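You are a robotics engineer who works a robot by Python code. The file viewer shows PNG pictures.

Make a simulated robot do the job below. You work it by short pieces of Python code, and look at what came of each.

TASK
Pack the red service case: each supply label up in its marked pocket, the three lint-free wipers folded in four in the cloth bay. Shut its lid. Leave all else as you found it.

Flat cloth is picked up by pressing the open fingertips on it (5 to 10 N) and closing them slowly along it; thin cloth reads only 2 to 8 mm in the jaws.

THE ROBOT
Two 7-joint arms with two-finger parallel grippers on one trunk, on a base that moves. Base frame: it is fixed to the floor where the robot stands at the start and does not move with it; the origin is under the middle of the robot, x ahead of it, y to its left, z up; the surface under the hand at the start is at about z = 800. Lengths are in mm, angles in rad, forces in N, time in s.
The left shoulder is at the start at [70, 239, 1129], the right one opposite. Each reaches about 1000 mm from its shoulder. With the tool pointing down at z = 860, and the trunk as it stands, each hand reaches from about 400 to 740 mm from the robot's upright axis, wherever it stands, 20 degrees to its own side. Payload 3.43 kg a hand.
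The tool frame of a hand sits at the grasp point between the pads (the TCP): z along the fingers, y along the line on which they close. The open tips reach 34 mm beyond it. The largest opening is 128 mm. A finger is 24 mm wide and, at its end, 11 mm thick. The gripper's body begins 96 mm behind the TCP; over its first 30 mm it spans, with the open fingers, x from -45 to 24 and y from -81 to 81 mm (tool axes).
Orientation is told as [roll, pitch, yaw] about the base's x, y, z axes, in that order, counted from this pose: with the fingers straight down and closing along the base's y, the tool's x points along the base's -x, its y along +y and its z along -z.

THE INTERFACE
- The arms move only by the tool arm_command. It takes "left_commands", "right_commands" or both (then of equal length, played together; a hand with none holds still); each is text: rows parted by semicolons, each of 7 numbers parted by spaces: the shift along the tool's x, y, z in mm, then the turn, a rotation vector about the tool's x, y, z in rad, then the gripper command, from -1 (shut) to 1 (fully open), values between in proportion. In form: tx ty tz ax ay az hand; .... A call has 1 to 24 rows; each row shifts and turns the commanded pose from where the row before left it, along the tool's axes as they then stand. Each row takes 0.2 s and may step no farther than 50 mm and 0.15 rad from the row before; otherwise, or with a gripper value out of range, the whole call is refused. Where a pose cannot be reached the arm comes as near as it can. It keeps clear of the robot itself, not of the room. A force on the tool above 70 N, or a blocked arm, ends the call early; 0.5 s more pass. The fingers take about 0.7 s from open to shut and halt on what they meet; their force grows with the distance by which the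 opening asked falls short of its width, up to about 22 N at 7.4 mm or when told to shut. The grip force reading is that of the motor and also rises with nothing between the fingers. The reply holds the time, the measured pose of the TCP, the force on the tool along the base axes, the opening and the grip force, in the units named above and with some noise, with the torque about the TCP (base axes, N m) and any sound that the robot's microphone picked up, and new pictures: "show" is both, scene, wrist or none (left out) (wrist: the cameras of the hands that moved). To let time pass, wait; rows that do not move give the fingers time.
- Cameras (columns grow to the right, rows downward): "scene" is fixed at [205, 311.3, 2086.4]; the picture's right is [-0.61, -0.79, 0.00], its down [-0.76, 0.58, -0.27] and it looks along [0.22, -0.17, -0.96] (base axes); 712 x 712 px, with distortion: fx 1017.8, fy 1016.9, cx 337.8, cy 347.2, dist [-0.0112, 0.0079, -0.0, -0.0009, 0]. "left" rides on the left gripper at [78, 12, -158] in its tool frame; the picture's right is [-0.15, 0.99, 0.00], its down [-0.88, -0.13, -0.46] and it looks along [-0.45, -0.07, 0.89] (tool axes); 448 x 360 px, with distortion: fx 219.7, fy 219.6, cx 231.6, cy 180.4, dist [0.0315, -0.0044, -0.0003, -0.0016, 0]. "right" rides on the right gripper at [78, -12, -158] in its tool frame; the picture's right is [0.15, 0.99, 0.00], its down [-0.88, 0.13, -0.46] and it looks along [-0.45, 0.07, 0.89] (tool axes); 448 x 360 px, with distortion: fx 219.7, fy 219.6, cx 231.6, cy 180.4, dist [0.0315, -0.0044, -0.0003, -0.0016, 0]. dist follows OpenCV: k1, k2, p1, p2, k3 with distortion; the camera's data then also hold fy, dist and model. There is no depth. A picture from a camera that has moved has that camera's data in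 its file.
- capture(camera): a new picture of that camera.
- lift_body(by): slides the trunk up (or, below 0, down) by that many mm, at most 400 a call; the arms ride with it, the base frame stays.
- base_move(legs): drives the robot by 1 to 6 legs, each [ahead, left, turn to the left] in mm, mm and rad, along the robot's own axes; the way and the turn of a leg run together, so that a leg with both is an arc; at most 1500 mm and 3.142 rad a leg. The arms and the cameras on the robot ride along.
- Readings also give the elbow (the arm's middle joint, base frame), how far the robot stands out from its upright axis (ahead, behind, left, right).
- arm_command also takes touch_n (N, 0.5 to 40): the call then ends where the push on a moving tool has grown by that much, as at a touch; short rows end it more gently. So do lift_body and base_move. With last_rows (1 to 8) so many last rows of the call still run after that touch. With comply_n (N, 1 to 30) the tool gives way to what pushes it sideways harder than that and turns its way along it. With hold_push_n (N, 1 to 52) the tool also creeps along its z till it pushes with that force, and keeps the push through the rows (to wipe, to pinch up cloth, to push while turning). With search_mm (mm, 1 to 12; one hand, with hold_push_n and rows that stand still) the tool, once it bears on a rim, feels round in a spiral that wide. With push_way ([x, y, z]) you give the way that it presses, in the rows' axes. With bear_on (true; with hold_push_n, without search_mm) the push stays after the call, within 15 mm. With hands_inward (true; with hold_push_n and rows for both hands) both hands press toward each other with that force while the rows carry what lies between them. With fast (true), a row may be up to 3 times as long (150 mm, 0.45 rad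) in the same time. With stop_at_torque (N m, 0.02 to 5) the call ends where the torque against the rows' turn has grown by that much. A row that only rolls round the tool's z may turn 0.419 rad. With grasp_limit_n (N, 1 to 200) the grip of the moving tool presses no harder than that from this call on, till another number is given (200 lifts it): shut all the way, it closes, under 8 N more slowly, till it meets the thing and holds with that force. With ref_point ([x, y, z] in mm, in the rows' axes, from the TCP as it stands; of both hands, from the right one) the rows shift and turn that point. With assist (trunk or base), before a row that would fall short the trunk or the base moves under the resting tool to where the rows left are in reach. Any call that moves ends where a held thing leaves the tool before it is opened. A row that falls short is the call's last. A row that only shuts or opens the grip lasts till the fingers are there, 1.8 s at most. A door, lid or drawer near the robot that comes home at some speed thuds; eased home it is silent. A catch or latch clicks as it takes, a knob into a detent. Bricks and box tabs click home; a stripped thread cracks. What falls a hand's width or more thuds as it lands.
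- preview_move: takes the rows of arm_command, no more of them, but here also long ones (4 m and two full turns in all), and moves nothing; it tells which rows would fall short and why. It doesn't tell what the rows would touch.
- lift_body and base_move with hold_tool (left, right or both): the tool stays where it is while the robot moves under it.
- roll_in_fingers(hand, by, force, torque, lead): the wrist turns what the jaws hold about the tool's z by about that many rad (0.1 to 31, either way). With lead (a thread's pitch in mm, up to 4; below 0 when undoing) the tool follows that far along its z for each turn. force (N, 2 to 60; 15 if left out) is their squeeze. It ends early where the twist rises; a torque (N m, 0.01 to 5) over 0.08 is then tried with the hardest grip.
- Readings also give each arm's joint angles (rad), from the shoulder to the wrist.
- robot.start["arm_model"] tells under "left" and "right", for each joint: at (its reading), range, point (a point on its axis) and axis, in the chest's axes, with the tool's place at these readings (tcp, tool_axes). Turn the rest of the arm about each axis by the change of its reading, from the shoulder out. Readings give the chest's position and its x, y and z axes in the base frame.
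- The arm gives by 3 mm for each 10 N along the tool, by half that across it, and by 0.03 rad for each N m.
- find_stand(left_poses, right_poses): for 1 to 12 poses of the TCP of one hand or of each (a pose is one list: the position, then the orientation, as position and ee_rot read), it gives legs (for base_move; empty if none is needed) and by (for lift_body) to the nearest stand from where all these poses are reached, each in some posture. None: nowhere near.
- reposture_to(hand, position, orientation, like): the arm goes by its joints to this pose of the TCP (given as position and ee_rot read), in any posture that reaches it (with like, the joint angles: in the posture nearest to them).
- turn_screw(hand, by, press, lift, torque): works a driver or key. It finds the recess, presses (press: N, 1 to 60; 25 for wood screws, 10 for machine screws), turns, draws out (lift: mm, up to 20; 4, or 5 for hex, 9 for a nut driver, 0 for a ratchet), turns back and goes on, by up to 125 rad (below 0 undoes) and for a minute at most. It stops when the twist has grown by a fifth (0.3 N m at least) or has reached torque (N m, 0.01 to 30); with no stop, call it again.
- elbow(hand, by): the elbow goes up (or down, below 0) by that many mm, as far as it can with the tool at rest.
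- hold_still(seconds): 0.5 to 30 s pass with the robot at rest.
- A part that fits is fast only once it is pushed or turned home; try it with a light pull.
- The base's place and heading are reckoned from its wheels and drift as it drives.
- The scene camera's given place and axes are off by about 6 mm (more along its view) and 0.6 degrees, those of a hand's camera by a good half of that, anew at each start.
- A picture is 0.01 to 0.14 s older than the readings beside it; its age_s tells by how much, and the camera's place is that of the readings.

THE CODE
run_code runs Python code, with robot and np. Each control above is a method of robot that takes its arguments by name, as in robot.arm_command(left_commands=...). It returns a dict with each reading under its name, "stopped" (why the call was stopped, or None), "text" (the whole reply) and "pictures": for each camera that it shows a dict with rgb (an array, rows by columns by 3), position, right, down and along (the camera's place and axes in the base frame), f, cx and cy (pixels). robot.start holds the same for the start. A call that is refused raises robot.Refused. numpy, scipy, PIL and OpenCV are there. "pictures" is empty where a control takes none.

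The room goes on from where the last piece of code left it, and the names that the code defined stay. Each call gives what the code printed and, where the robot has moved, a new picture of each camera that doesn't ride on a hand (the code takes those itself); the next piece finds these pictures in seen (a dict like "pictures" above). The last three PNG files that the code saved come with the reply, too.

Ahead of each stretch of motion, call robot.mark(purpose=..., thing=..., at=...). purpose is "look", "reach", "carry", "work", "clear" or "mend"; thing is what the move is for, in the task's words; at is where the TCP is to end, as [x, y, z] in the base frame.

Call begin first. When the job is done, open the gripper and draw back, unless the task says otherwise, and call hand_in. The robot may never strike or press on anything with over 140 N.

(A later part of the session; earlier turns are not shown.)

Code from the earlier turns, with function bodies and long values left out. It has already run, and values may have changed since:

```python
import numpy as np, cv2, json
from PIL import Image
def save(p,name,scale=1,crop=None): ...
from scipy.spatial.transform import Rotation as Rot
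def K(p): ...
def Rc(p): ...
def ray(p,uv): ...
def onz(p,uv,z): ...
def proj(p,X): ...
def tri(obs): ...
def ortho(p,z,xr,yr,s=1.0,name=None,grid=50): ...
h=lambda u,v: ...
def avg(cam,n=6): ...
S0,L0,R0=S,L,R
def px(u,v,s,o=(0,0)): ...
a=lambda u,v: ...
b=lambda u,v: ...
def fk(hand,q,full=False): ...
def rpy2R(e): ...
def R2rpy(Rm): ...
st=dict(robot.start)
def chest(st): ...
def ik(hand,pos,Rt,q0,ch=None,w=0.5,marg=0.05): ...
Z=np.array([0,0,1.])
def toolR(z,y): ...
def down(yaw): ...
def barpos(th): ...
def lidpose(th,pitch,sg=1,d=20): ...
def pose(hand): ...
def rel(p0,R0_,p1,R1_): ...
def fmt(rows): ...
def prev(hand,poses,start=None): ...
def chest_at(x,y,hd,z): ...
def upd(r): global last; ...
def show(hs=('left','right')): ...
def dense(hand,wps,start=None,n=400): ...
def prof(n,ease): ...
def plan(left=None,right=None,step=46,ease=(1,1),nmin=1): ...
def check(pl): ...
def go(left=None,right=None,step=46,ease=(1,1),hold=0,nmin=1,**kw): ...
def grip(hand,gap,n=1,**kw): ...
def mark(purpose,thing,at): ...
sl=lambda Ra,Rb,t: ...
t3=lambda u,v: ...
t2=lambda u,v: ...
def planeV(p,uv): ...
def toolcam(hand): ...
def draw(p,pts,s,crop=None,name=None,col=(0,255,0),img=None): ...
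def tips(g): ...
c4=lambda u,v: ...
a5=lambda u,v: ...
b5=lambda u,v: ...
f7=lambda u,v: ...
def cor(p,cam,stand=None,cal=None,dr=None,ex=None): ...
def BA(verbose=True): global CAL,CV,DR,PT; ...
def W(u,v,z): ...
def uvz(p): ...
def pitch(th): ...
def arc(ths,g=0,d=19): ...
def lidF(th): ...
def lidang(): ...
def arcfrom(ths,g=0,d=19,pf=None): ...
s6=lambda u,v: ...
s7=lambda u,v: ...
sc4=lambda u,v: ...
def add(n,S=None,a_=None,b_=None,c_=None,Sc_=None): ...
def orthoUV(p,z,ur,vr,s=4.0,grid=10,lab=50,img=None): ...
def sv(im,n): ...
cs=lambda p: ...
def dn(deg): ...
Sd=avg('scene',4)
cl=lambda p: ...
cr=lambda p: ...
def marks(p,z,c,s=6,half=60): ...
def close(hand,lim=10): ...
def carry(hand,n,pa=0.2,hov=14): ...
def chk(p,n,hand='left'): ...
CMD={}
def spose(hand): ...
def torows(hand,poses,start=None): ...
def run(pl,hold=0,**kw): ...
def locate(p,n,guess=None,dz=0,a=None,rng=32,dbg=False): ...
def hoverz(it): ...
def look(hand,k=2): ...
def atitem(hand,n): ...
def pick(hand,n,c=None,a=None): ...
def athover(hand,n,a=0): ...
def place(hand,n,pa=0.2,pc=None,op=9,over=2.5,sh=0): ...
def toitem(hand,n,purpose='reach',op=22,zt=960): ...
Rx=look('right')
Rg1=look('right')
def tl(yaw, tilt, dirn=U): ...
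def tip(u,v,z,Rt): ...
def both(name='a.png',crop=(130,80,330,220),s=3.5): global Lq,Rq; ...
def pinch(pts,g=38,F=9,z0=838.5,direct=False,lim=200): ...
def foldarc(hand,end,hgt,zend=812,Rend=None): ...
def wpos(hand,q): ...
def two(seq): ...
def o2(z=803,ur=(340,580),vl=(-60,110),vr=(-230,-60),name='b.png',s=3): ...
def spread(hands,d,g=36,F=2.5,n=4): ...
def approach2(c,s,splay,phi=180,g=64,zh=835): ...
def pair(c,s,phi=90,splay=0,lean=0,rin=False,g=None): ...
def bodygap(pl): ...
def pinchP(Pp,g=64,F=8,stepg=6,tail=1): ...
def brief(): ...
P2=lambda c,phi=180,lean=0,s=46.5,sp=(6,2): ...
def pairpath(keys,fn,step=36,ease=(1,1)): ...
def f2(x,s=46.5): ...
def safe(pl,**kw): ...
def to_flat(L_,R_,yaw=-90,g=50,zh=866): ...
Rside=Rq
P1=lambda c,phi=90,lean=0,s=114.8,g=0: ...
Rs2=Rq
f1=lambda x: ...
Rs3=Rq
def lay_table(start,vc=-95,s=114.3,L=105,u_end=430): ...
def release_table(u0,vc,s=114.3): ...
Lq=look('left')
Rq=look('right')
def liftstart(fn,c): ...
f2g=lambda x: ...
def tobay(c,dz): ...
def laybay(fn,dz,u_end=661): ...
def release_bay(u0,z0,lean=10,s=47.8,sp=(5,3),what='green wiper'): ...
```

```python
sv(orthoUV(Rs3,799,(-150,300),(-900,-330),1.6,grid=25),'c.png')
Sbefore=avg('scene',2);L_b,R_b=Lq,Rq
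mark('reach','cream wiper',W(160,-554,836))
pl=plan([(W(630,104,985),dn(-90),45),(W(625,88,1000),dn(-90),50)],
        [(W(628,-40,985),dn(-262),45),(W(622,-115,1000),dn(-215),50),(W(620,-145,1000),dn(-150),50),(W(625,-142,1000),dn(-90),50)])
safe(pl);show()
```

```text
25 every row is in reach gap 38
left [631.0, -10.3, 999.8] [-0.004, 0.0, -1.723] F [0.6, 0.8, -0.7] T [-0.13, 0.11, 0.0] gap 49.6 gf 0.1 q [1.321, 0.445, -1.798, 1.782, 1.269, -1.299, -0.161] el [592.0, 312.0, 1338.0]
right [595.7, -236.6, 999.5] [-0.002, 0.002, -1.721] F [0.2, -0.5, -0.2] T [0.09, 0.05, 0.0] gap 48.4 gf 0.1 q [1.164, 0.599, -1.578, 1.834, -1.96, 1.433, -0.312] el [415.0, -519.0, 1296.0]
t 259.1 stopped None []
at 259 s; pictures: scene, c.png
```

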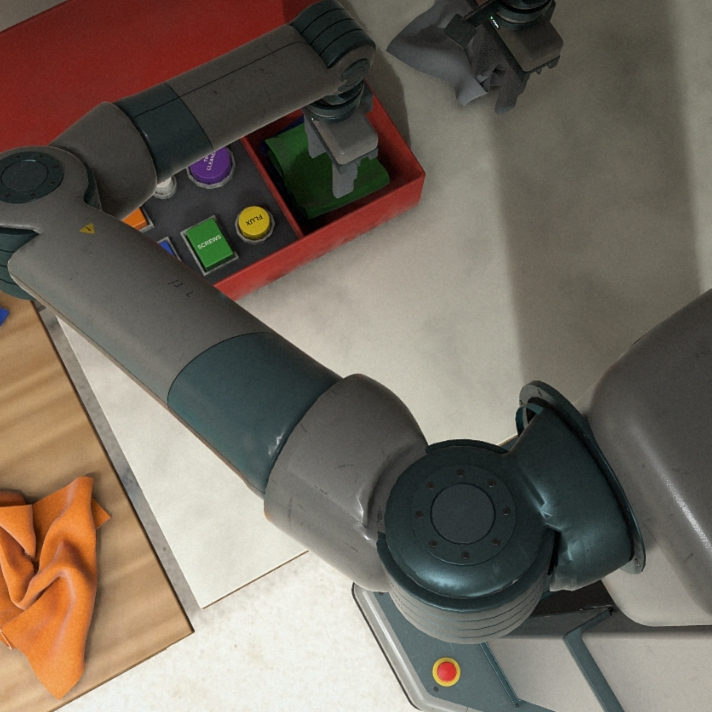

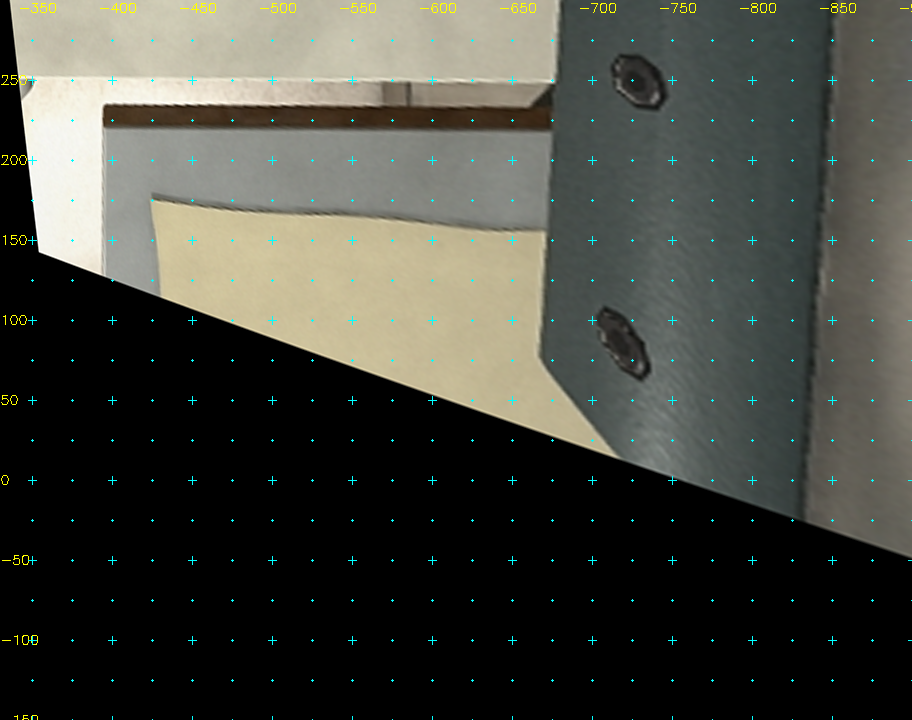

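```python
Rn=look('right',6);save(Rn,'a.png',3)
sv(draw(Rg1,[],6,(0,50,215,230)),'b.png')
sv(np.hstack([draw(Rs3,[],5,(0,30,130,240)),draw(Rside,[],5,(0,30,160,240))]),'c.png')
```

```text
at 259 s; pictures: a.png, b.png, c.png
```

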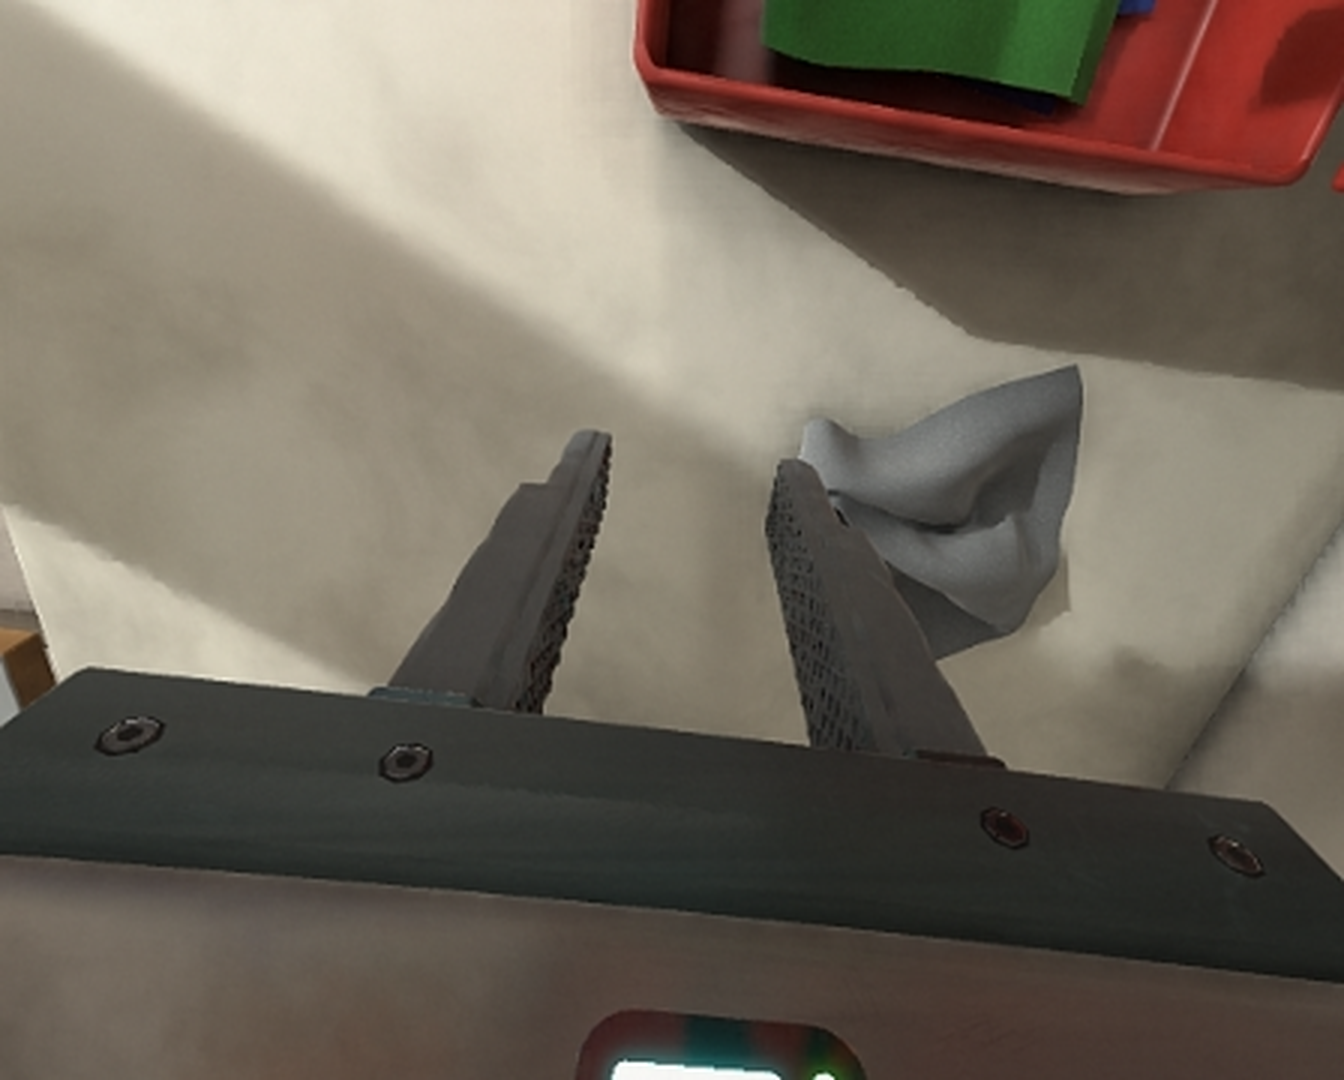

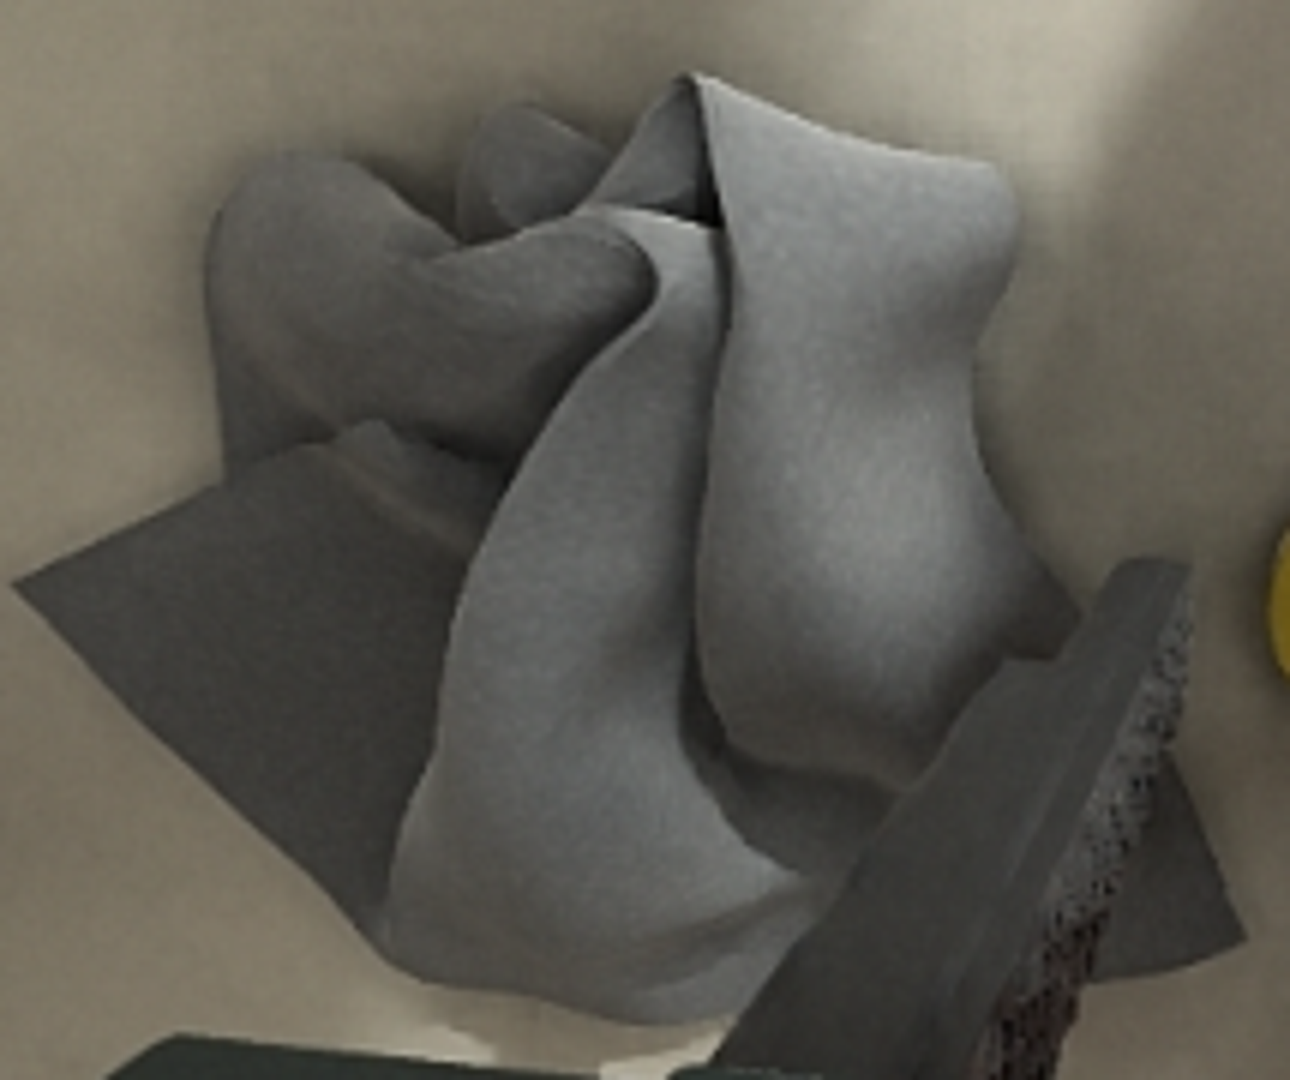

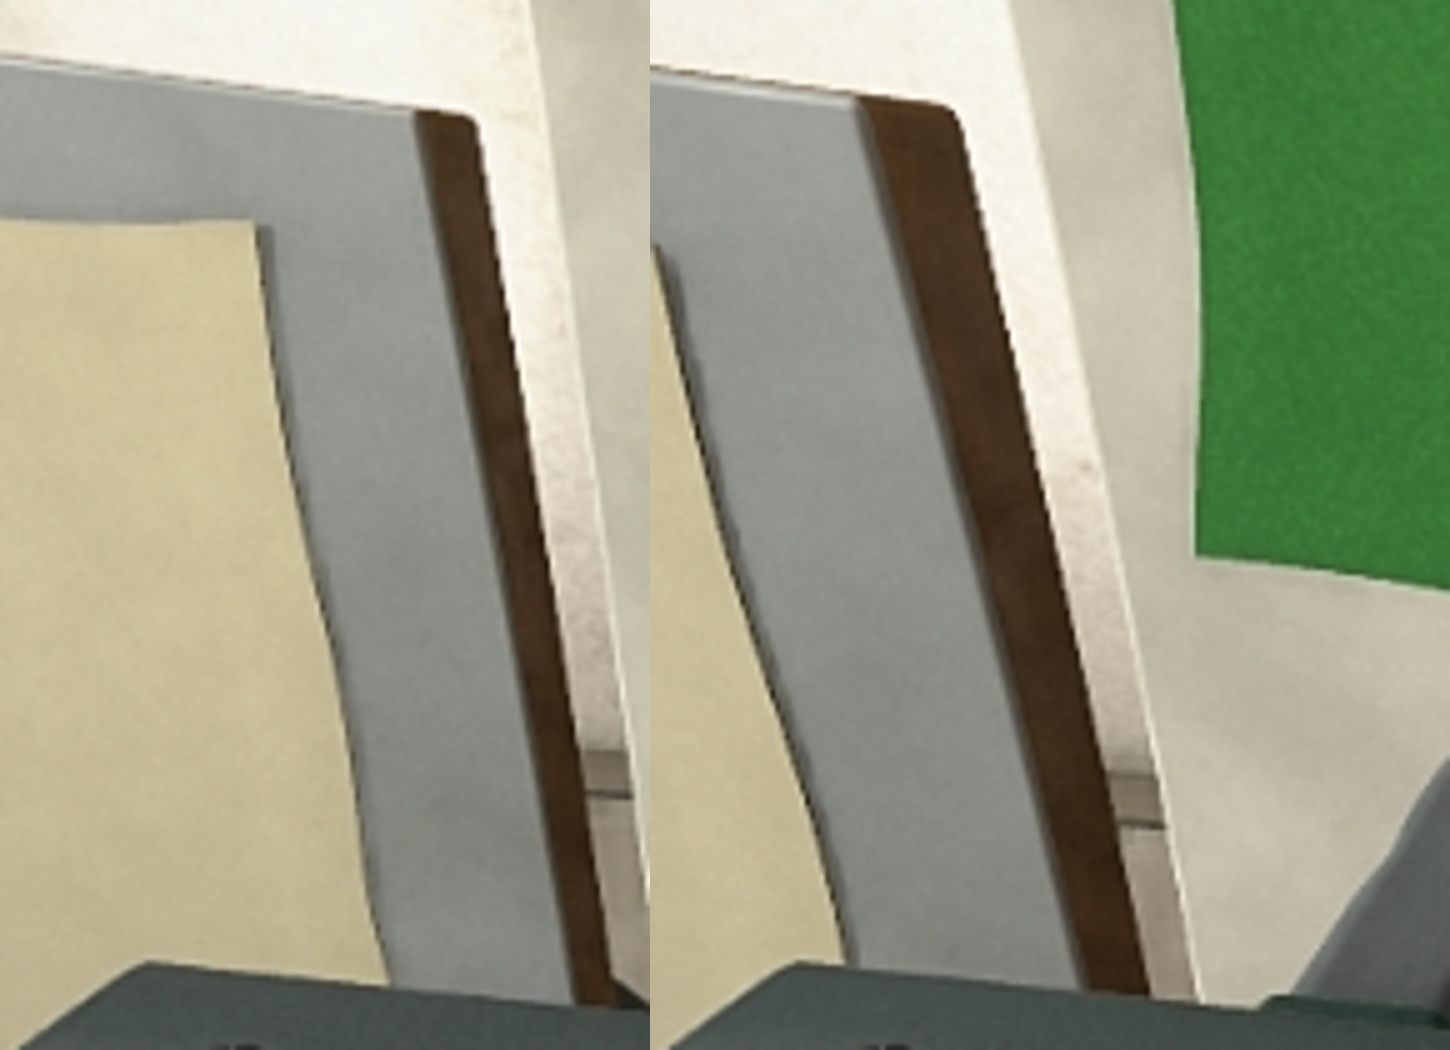

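```python
def enh(im,lo=None,hi=None):
    g=im.astype('f4');lo=np.percentile(g,1) if lo is None else lo;hi=np.percentile(g,97) if hi is None else hi
    return (np.clip((g-lo)/(hi-lo),0,1)**.85*255).astype('u1')
box=((640,880),(-350,-80))
ims=[orthoUV(p_,805,*box,2.7,grid=25,img=None) for p_ in(cs(Sd),CV['R0'],Rg1,Rn)]
sv(np.vstack([np.hstack([enh(i) for i in ims[:2]]),np.hstack([enh(i) for i in ims[2:]])]),'a.png')
sv(enh(draw(R0,[],8,(10,40,175,175))),'b.png')
sv(orthoUV(Rx,800,(450,1100),(-1300,0),1,grid=50,lab=100),'c.png')
```

```text
at 259 s; pictures: a.png, b.png, c.png
```

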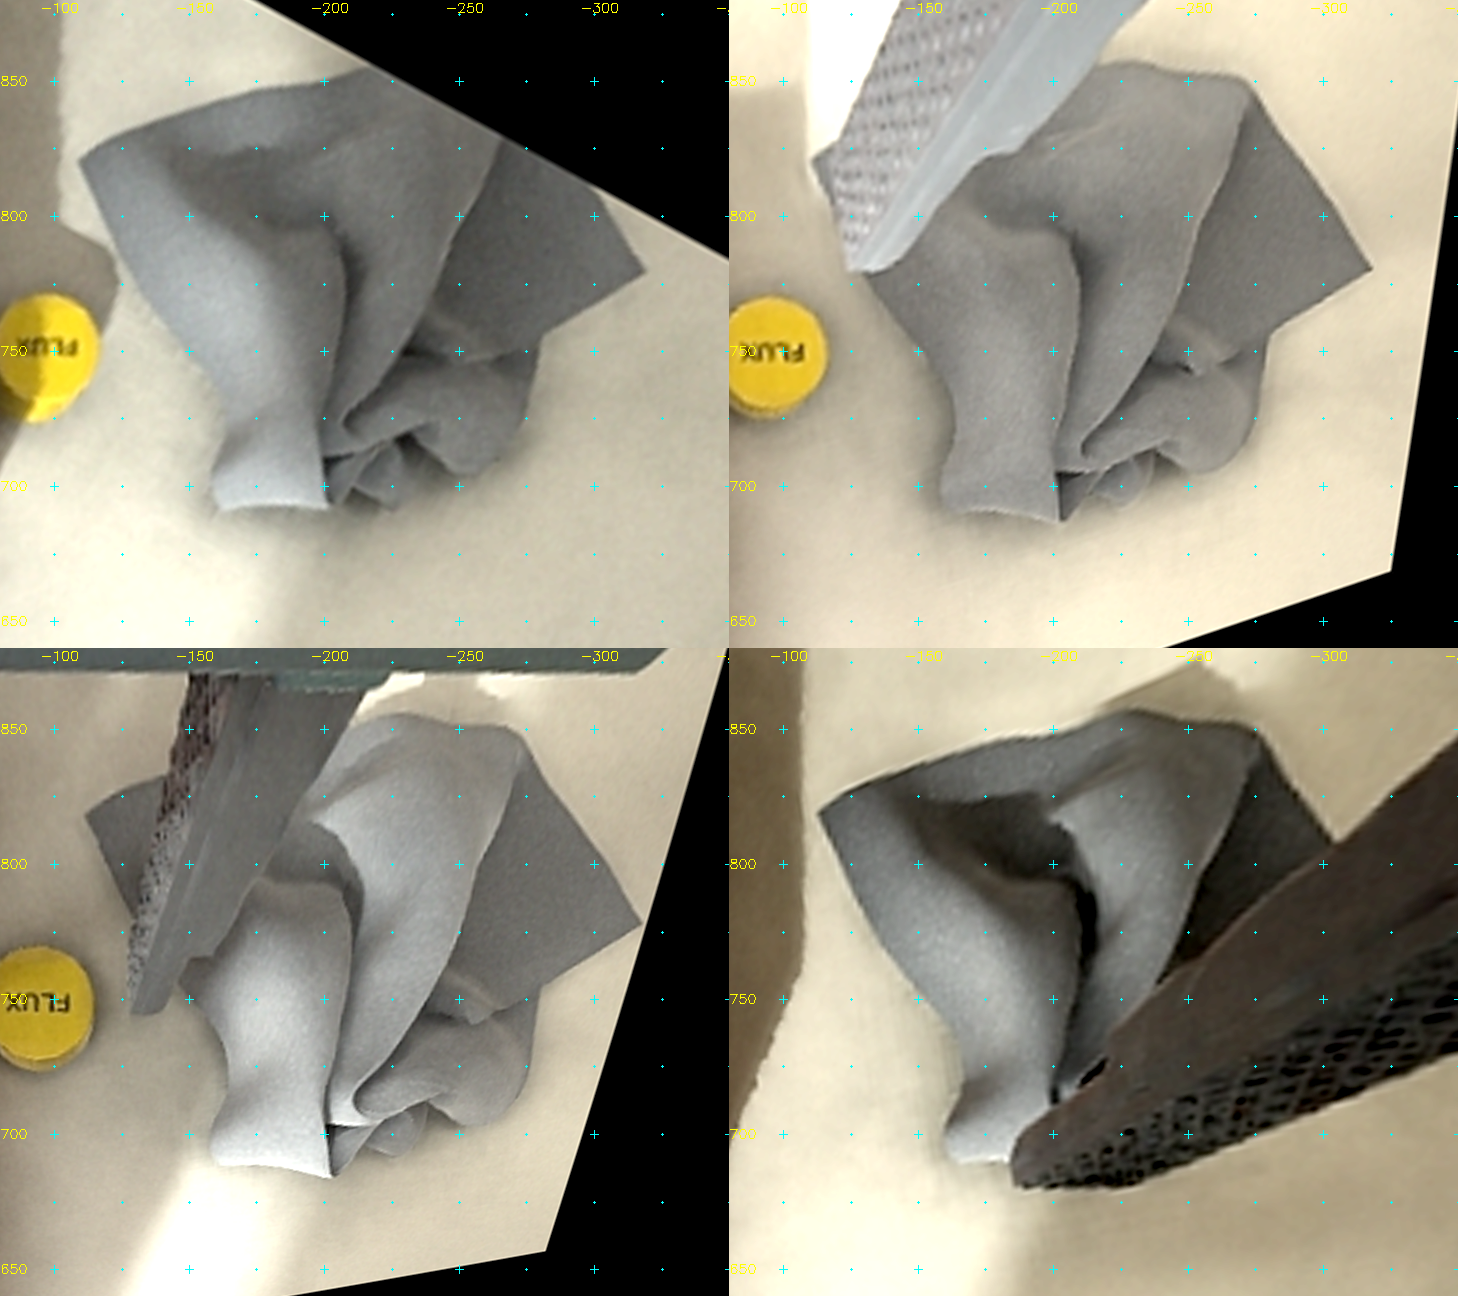

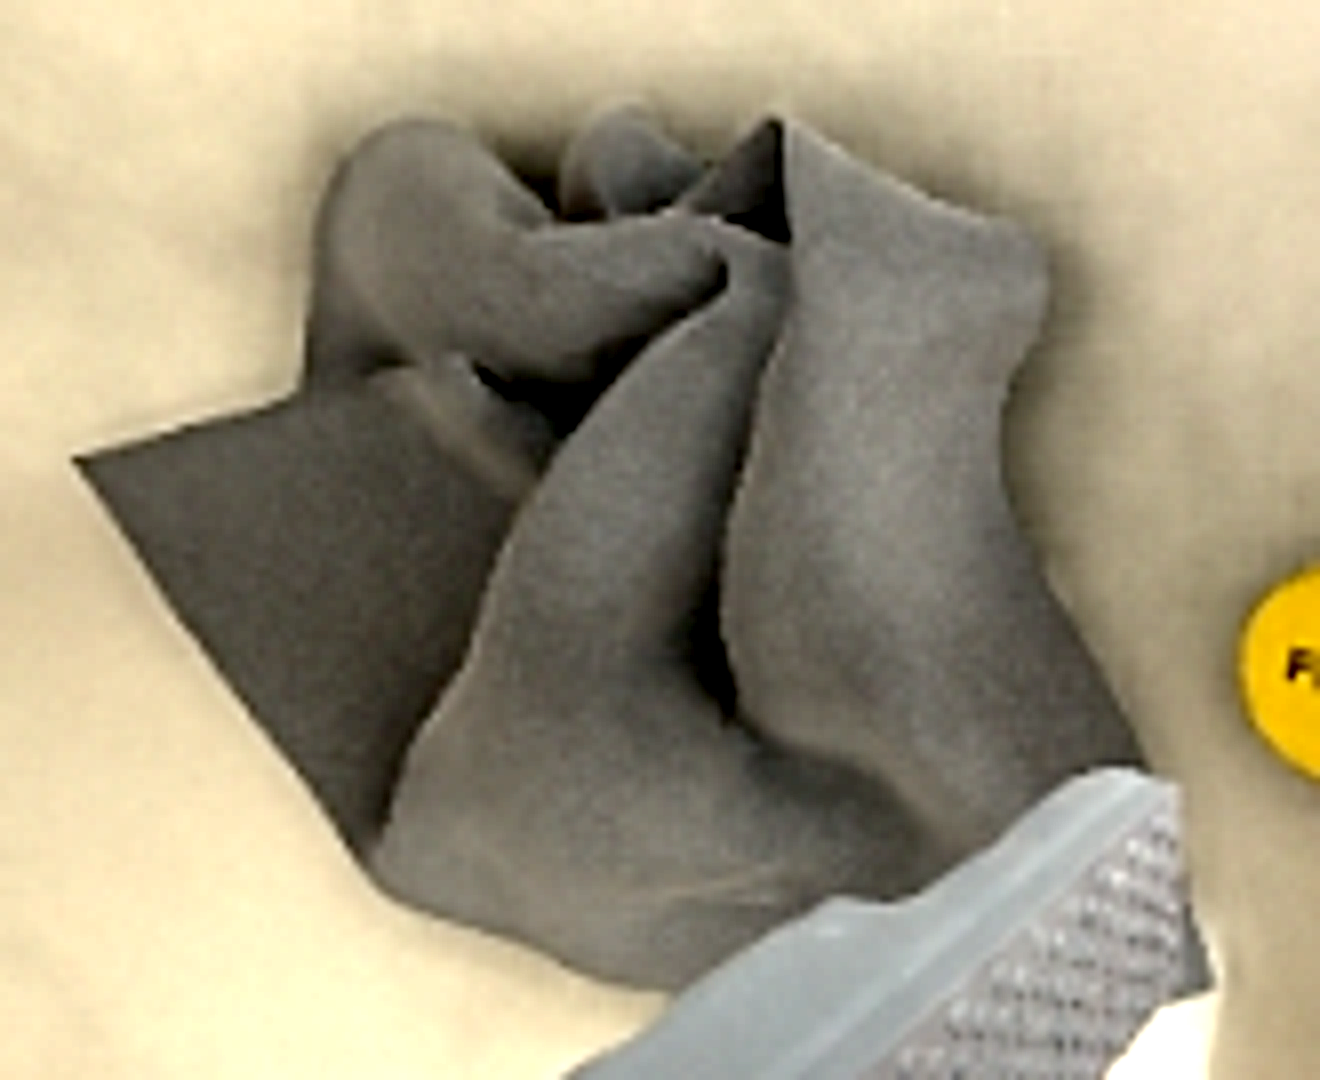

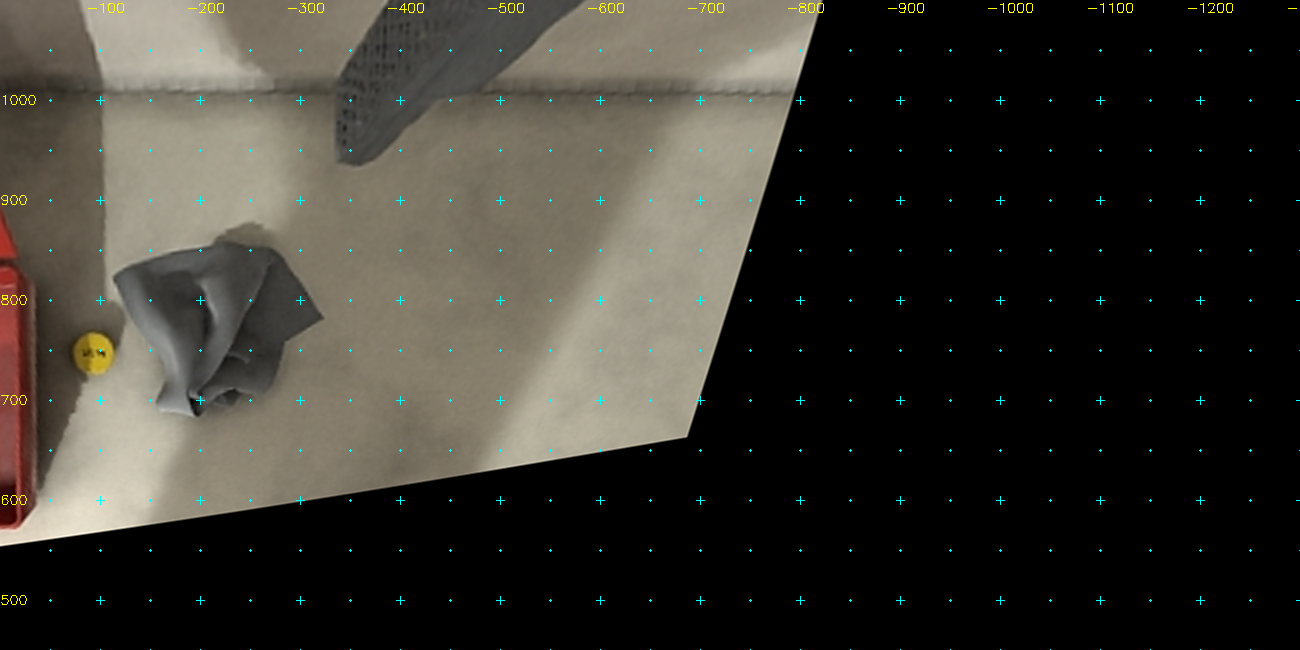

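```python
def tpose(u,v,z,yaw,tilt=0,g=None):
    Rt=dn(yaw);Rt=Rot.from_rotvec(np.cross(Z,Rt[:,0])*np.radians(tilt)).as_matrix()@Rt   # tilt>0: wrist leans to the camera's side
    return (W(u,v,z)-Rt[:,2]*34,Rt,g)
GP=np.array([[x,y,z] for x in(-45,-22,0,24) for y in np.linspace(-81,81,13) for z in(-96,-126,-160)]+[[45*np.cos(t),45*np.sin(t),z] for t in np.linspace(0,6.28,16) for z in(-190,-236,-270)]+[[x,y,z] for x in(60,105) for y in(-35,0,35) for z in(-140,-185)])
LIDP=np.array([W(817+r*np.sin(np.radians(17)),v,896+r*np.cos(np.radians(17))) for r in np.linspace(0,228,20) for v in np.linspace(-34,433,48)])
from scipy.spatial.distance import cdist
def lidgap(p): return round(cdist(p[0]+GP@p[1].T,LIDP).min())
cp,cR=chest(st)
for yl,tlf,yr,tr in[(-75,6,-120,-6),(-75,8,-130,-8),(-70,6,-125,-6),(-80,6,-120,-8),(-75,6,-270,2)]:
    a_=tpose(800,-139.5,802,yl,tlf);b_=tpose(784,-283.5,802,yr,tr)
    print(yl,tlf,yr,tr,'gap',bodygap({'left':[a_],'right':[b_]}),'lid',lidgap(a_))
a_=tpose(800,-139.5,802,-75,6);b_=tpose(784,-283.5,802,-120,-6)
for dz in(-150,-220,-290,-360):
    ch=(cp+Z*dz,cR);o=[]
    for hd,t_ in(('left',a_),('right',b_)):
        q,e=ik(hd,t_[0],t_[1],st[hd+'_joint angles'],ch,marg=.03);o+=[round(e,1),q.round(2),uvz(ch[0]+cR@fk(hd,q,True)[2][3])]
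    print(dz,*o)
```

```text
-75 6 -120 -6 gap [28] lid 33
-75 8 -130 -8 gap [41] lid 30
-70 6 -125 -6 gap [30] lid 38
-80 6 -120 -8 gap [33] lid 24
-75 6 -270 2 gap [53] lid 33
-150 0.0 [ 1.24 -0.34 -1.6   0.32  1.46 -1.22 -0.64] [ 523.    68.5 1165.6] 0.0 [ 1.15  0.64 -1.43  1.24 -1.81  1.27 -0.46] [ 482.5 -467.6 1149.7]
-220 0.0 [ 1.34 -0.22 -1.6   0.63  1.47 -1.31 -0.46] [ 552.3  117.9 1130.7] 0.0 [ 1.24  0.69 -1.4   1.34 -1.77  1.37 -0.41] [ 483.9 -483.3 1112.9]
-290 0.0 [ 1.44 -0.17 -1.57  0.74  1.5  -1.4  -0.39] [ 564.4  135.6 1099.8] 0.0 [ 1.33  0.71 -1.38  1.4  -1.72  1.48 -0.38] [ 486.4 -492.2 1075.7]
-360 0.0 [ 1.53 -0.16 -1.53  0.78  1.55 -1.48 -0.37] [ 569.2  141.6 1069.9] 0.0 [ 1.42  0.72 -1.35  1.43 -1.67  1.58 -0.36] [ 490.1 -495.2 1038.7]
at 259 s; pictures: none, as the robot has not moved
```

```python
mark('reach','grey wiper',W(801,-141,836))
upd(robot.lift_body(by=-240,hold_tool='both'));CMD.clear();show()
GL=lambda z,u=801,v=-141,g=36:tpose(u,v,z,-75,7,g)
GRt=lambda z,u=785.7,v=-280,g=36:tpose(u,v,z,-128,-7,g)
pl=plan([tpose(660,-20,965,-85,2,42),tpose(750,-125,930,-78,5,36),GL(880),GL(858)],
        [tpose(680,-245,960,-105,-3,42),tpose(755,-290,925,-122,-6,36),GRt(880),GRt(858)],step=40)
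print([lidgap(p_) for p_ in pl['left']])
safe(pl);show()
Lq=look('left',3);Rq=look('right',3)
sv(np.hstack([enh(orthoUV(Lq,803,(700,880),(-230,-80),4,grid=10)),enh(orthoUV(Rq,803,(700,880),(-350,-200),4,grid=10))]),'b.png')
```

```text
left [630.8, -10.6, 1000.9] [-0.004, 0.0, -1.723] F [1.0, 0.6, -0.2] T [-0.11, 0.16, 0.02] gap 49.6 gf 0.0 q [1.67, 0.489, -1.606, 1.923, 1.655, -1.55, -0.133] el [600.0, 328.0, 1244.0]
right [596.3, -236.6, 999.9] [-0.002, 0.004, -1.723] F [-0.4, -0.1, 0.5] T [0.02, -0.03, 0.0] gap 48.4 gf 0.0 q [1.504, 0.625, -1.391, 1.977, -1.566, 1.719, -0.227] el [438.0, -533.0, 1188.0]
t 263.2 stopped None []
[161, 150, 136, 122, 105, 84, 65, 51, 43, 40, 40]
11 every row is in reach gap 33
left [770.4, -256.4, 890.1] [0.004, -0.117, -1.461] F [0.2, 0.1, -1.0] T [-0.05, 0.03, 0.01] gap 35.6 gf 0.0 q [1.464, -0.148, -1.602, 0.798, 1.543, -1.37, -0.358] el [582.0, 59.0, 1159.0]
right [730.8, -400.0, 892.2] [0.002, 0.12, -2.388] F [0.2, 0.0, 0.3] T [0.02, 0.06, 0.01] gap 35.6 gf 0.1 q [1.34, 0.726, -1.382, 1.447, -1.726, 1.463, -0.209] el [400.0, -564.0, 1133.0]
t 266.6 stopped None []
at 267 s; pictures: scene, b.png
```

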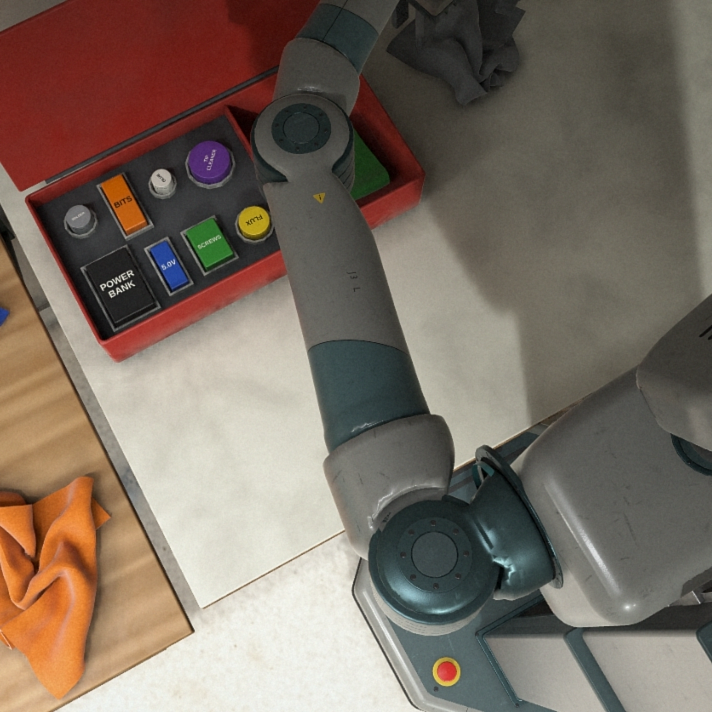

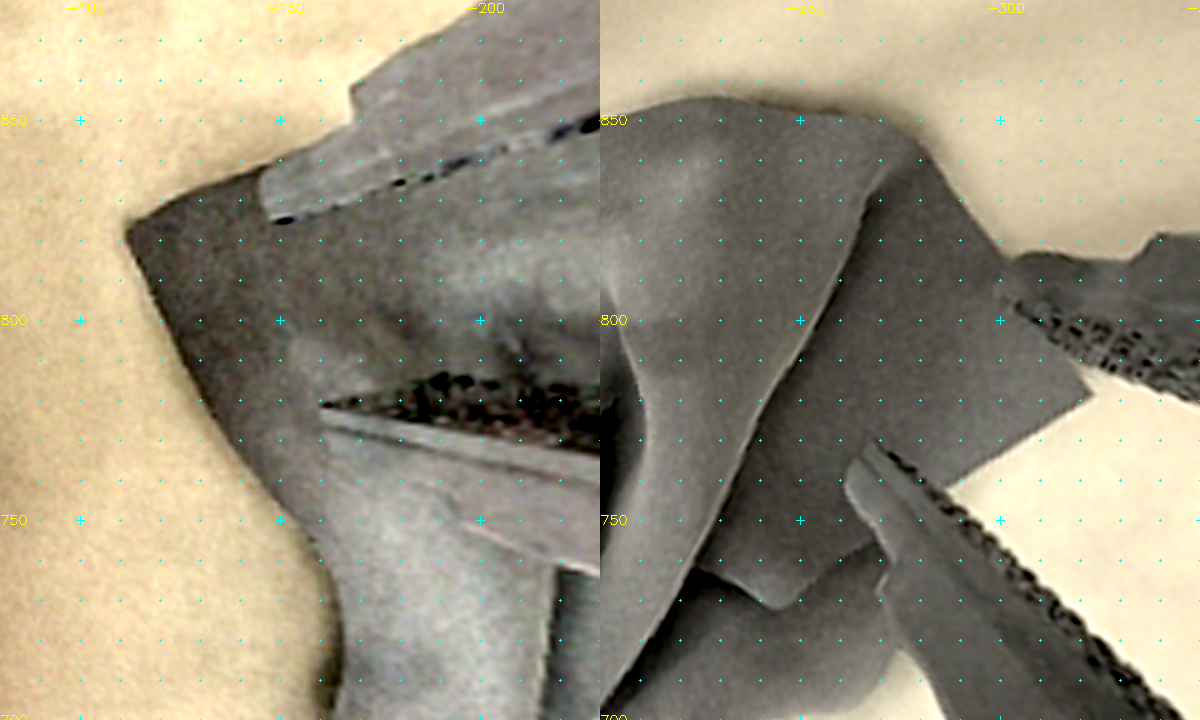

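```python
pinchP({'left':GL(807.5,802.5,-141),'right':GRt(806.5,786,-283.5)},g=36,F=9,stepg=5)
both(crop=(110,70,350,230),s=3)
```

```text
t 274.9 [('left', [802.8, -142.1, 803.3], 'gap', 6.4, 'gf', 3.3, [-0.6, 1.5, 9.6]), ('right', [786.6, -281.2, 803.2], 'gap', 5.8, 'gf', 2.2, [-1.1, 0.5, 9.0])] None
at 275 s; pictures: scene, a.png
```

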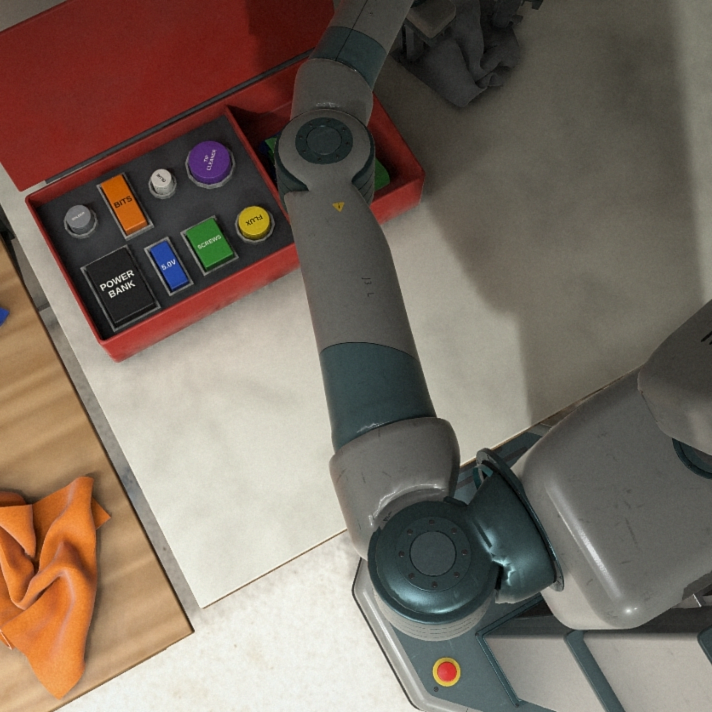

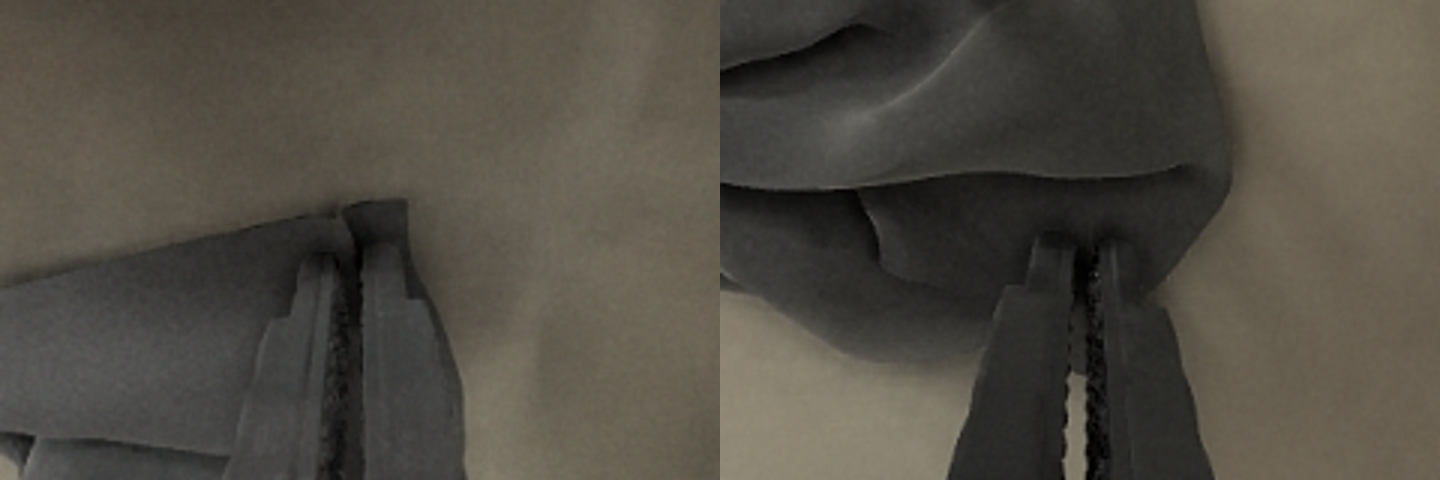

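```python
mark('work','grey wiper',W(802,-141,860))
zs=(805.5,806.5,806.5,806.5,812,822,828)
run({'left':[GL(z,802.5,-141.5,0) for z in zs],'right':[GRt(z,786,-282,0) for z in zs]});brief()
both(crop=(110,70,350,230),s=3);sv(enh(np.array(Image.open('a.png'))),'a.png')
```

```text
t 276.8 [('left', [802.0, -141.4, 822.1], 'gap', 2.4, 'gf', 21.9, [0.4, 0.6, -1.3]), ('right', [786.0, -283.0, 823.7], 'gap', 2.2, 'gf', 21.5, [0.0, 0.6, -0.1])] None
at 277 s; pictures: scene, a.png
```

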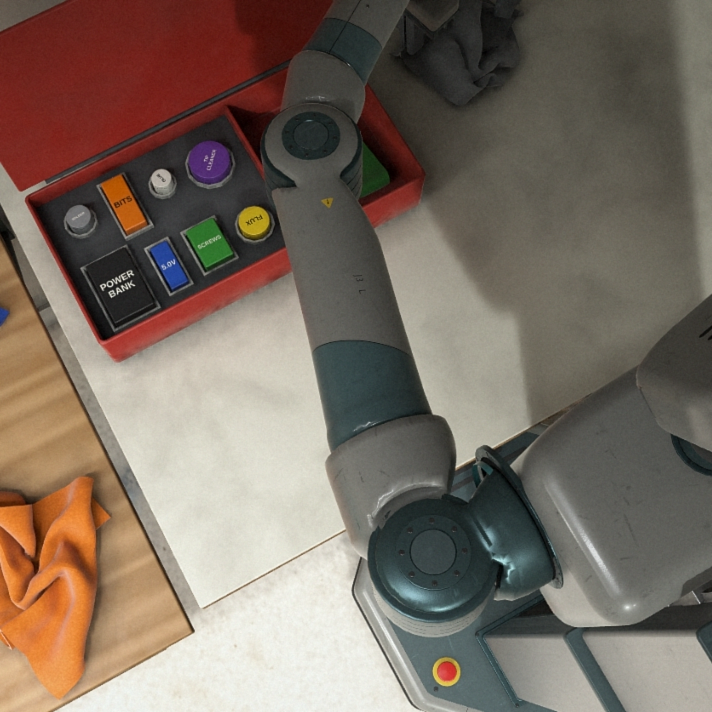

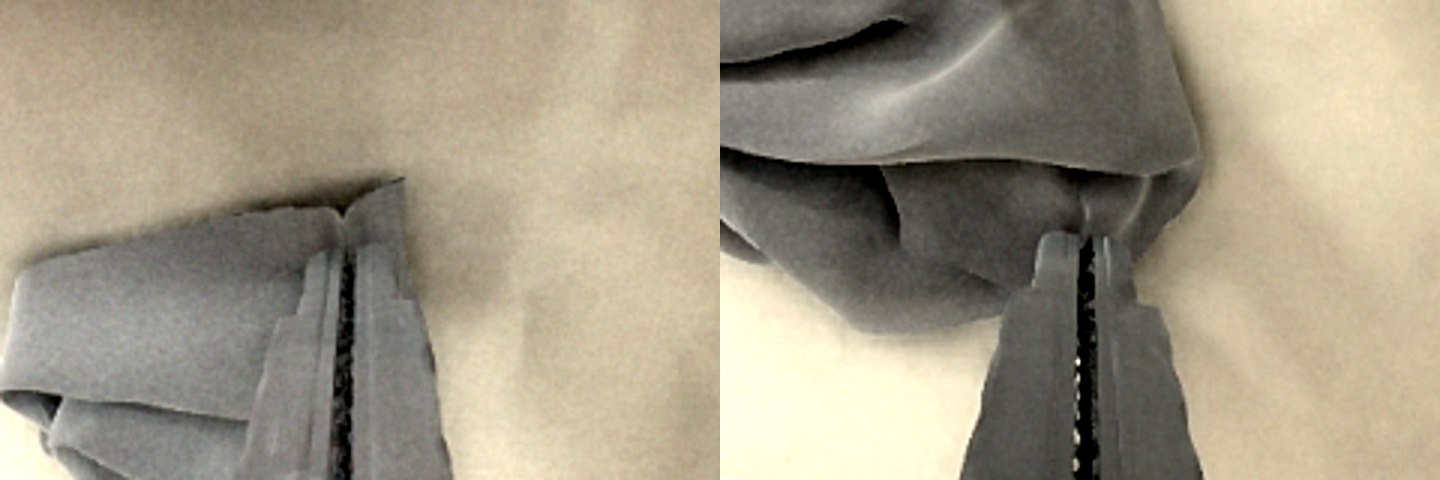

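```python
mark('work','grey wiper',W(690,-110,1125))
E=pair((690,-208,858),98,90,0,0,rin=True,g=0)
pl=plan([tpose(775,-132,850,-80,5,0),E['left']],[tpose(768,-296,850,-112,-5,0),E['right']],step=30)
print([lidgap(p_) for p_ in pl['left']])
safe(pl);brief()
upd(robot.lift_body(by=240));CMD.clear();brief()
Sx=cs(avg('scene',3));both(crop=(60,0,400,260),s=2.1);sv(enh(draw(Sx,[],4,(380,0,712,200))),'b.png')
```

```text
[40, 43, 46, 51, 56, 64, 75, 84, 88]
9 every row is in reach gap 37
t 279.2 [('left', [690.1, -109.6, 858.2], 'gap', 2.4, 'gf', 22.2, [0.3, -0.2, -0.7]), ('right', [690.2, -305.2, 857.9], 'gap', 2.2, 'gf', 21.8, [0.4, 0.0, 0.2])] None
t 282.7 [('left', [690.4, -110.2, 1097.0], 'gap', 2.4, 'gf', 22.1, [0.5, 0.2, -1.2]), ('right', [690.4, -305.7, 1097.2], 'gap', 2.2, 'gf', 22.0, [-0.1, -0.6, 0.1])] None
at 283 s; pictures: scene, a.png, b.png
```

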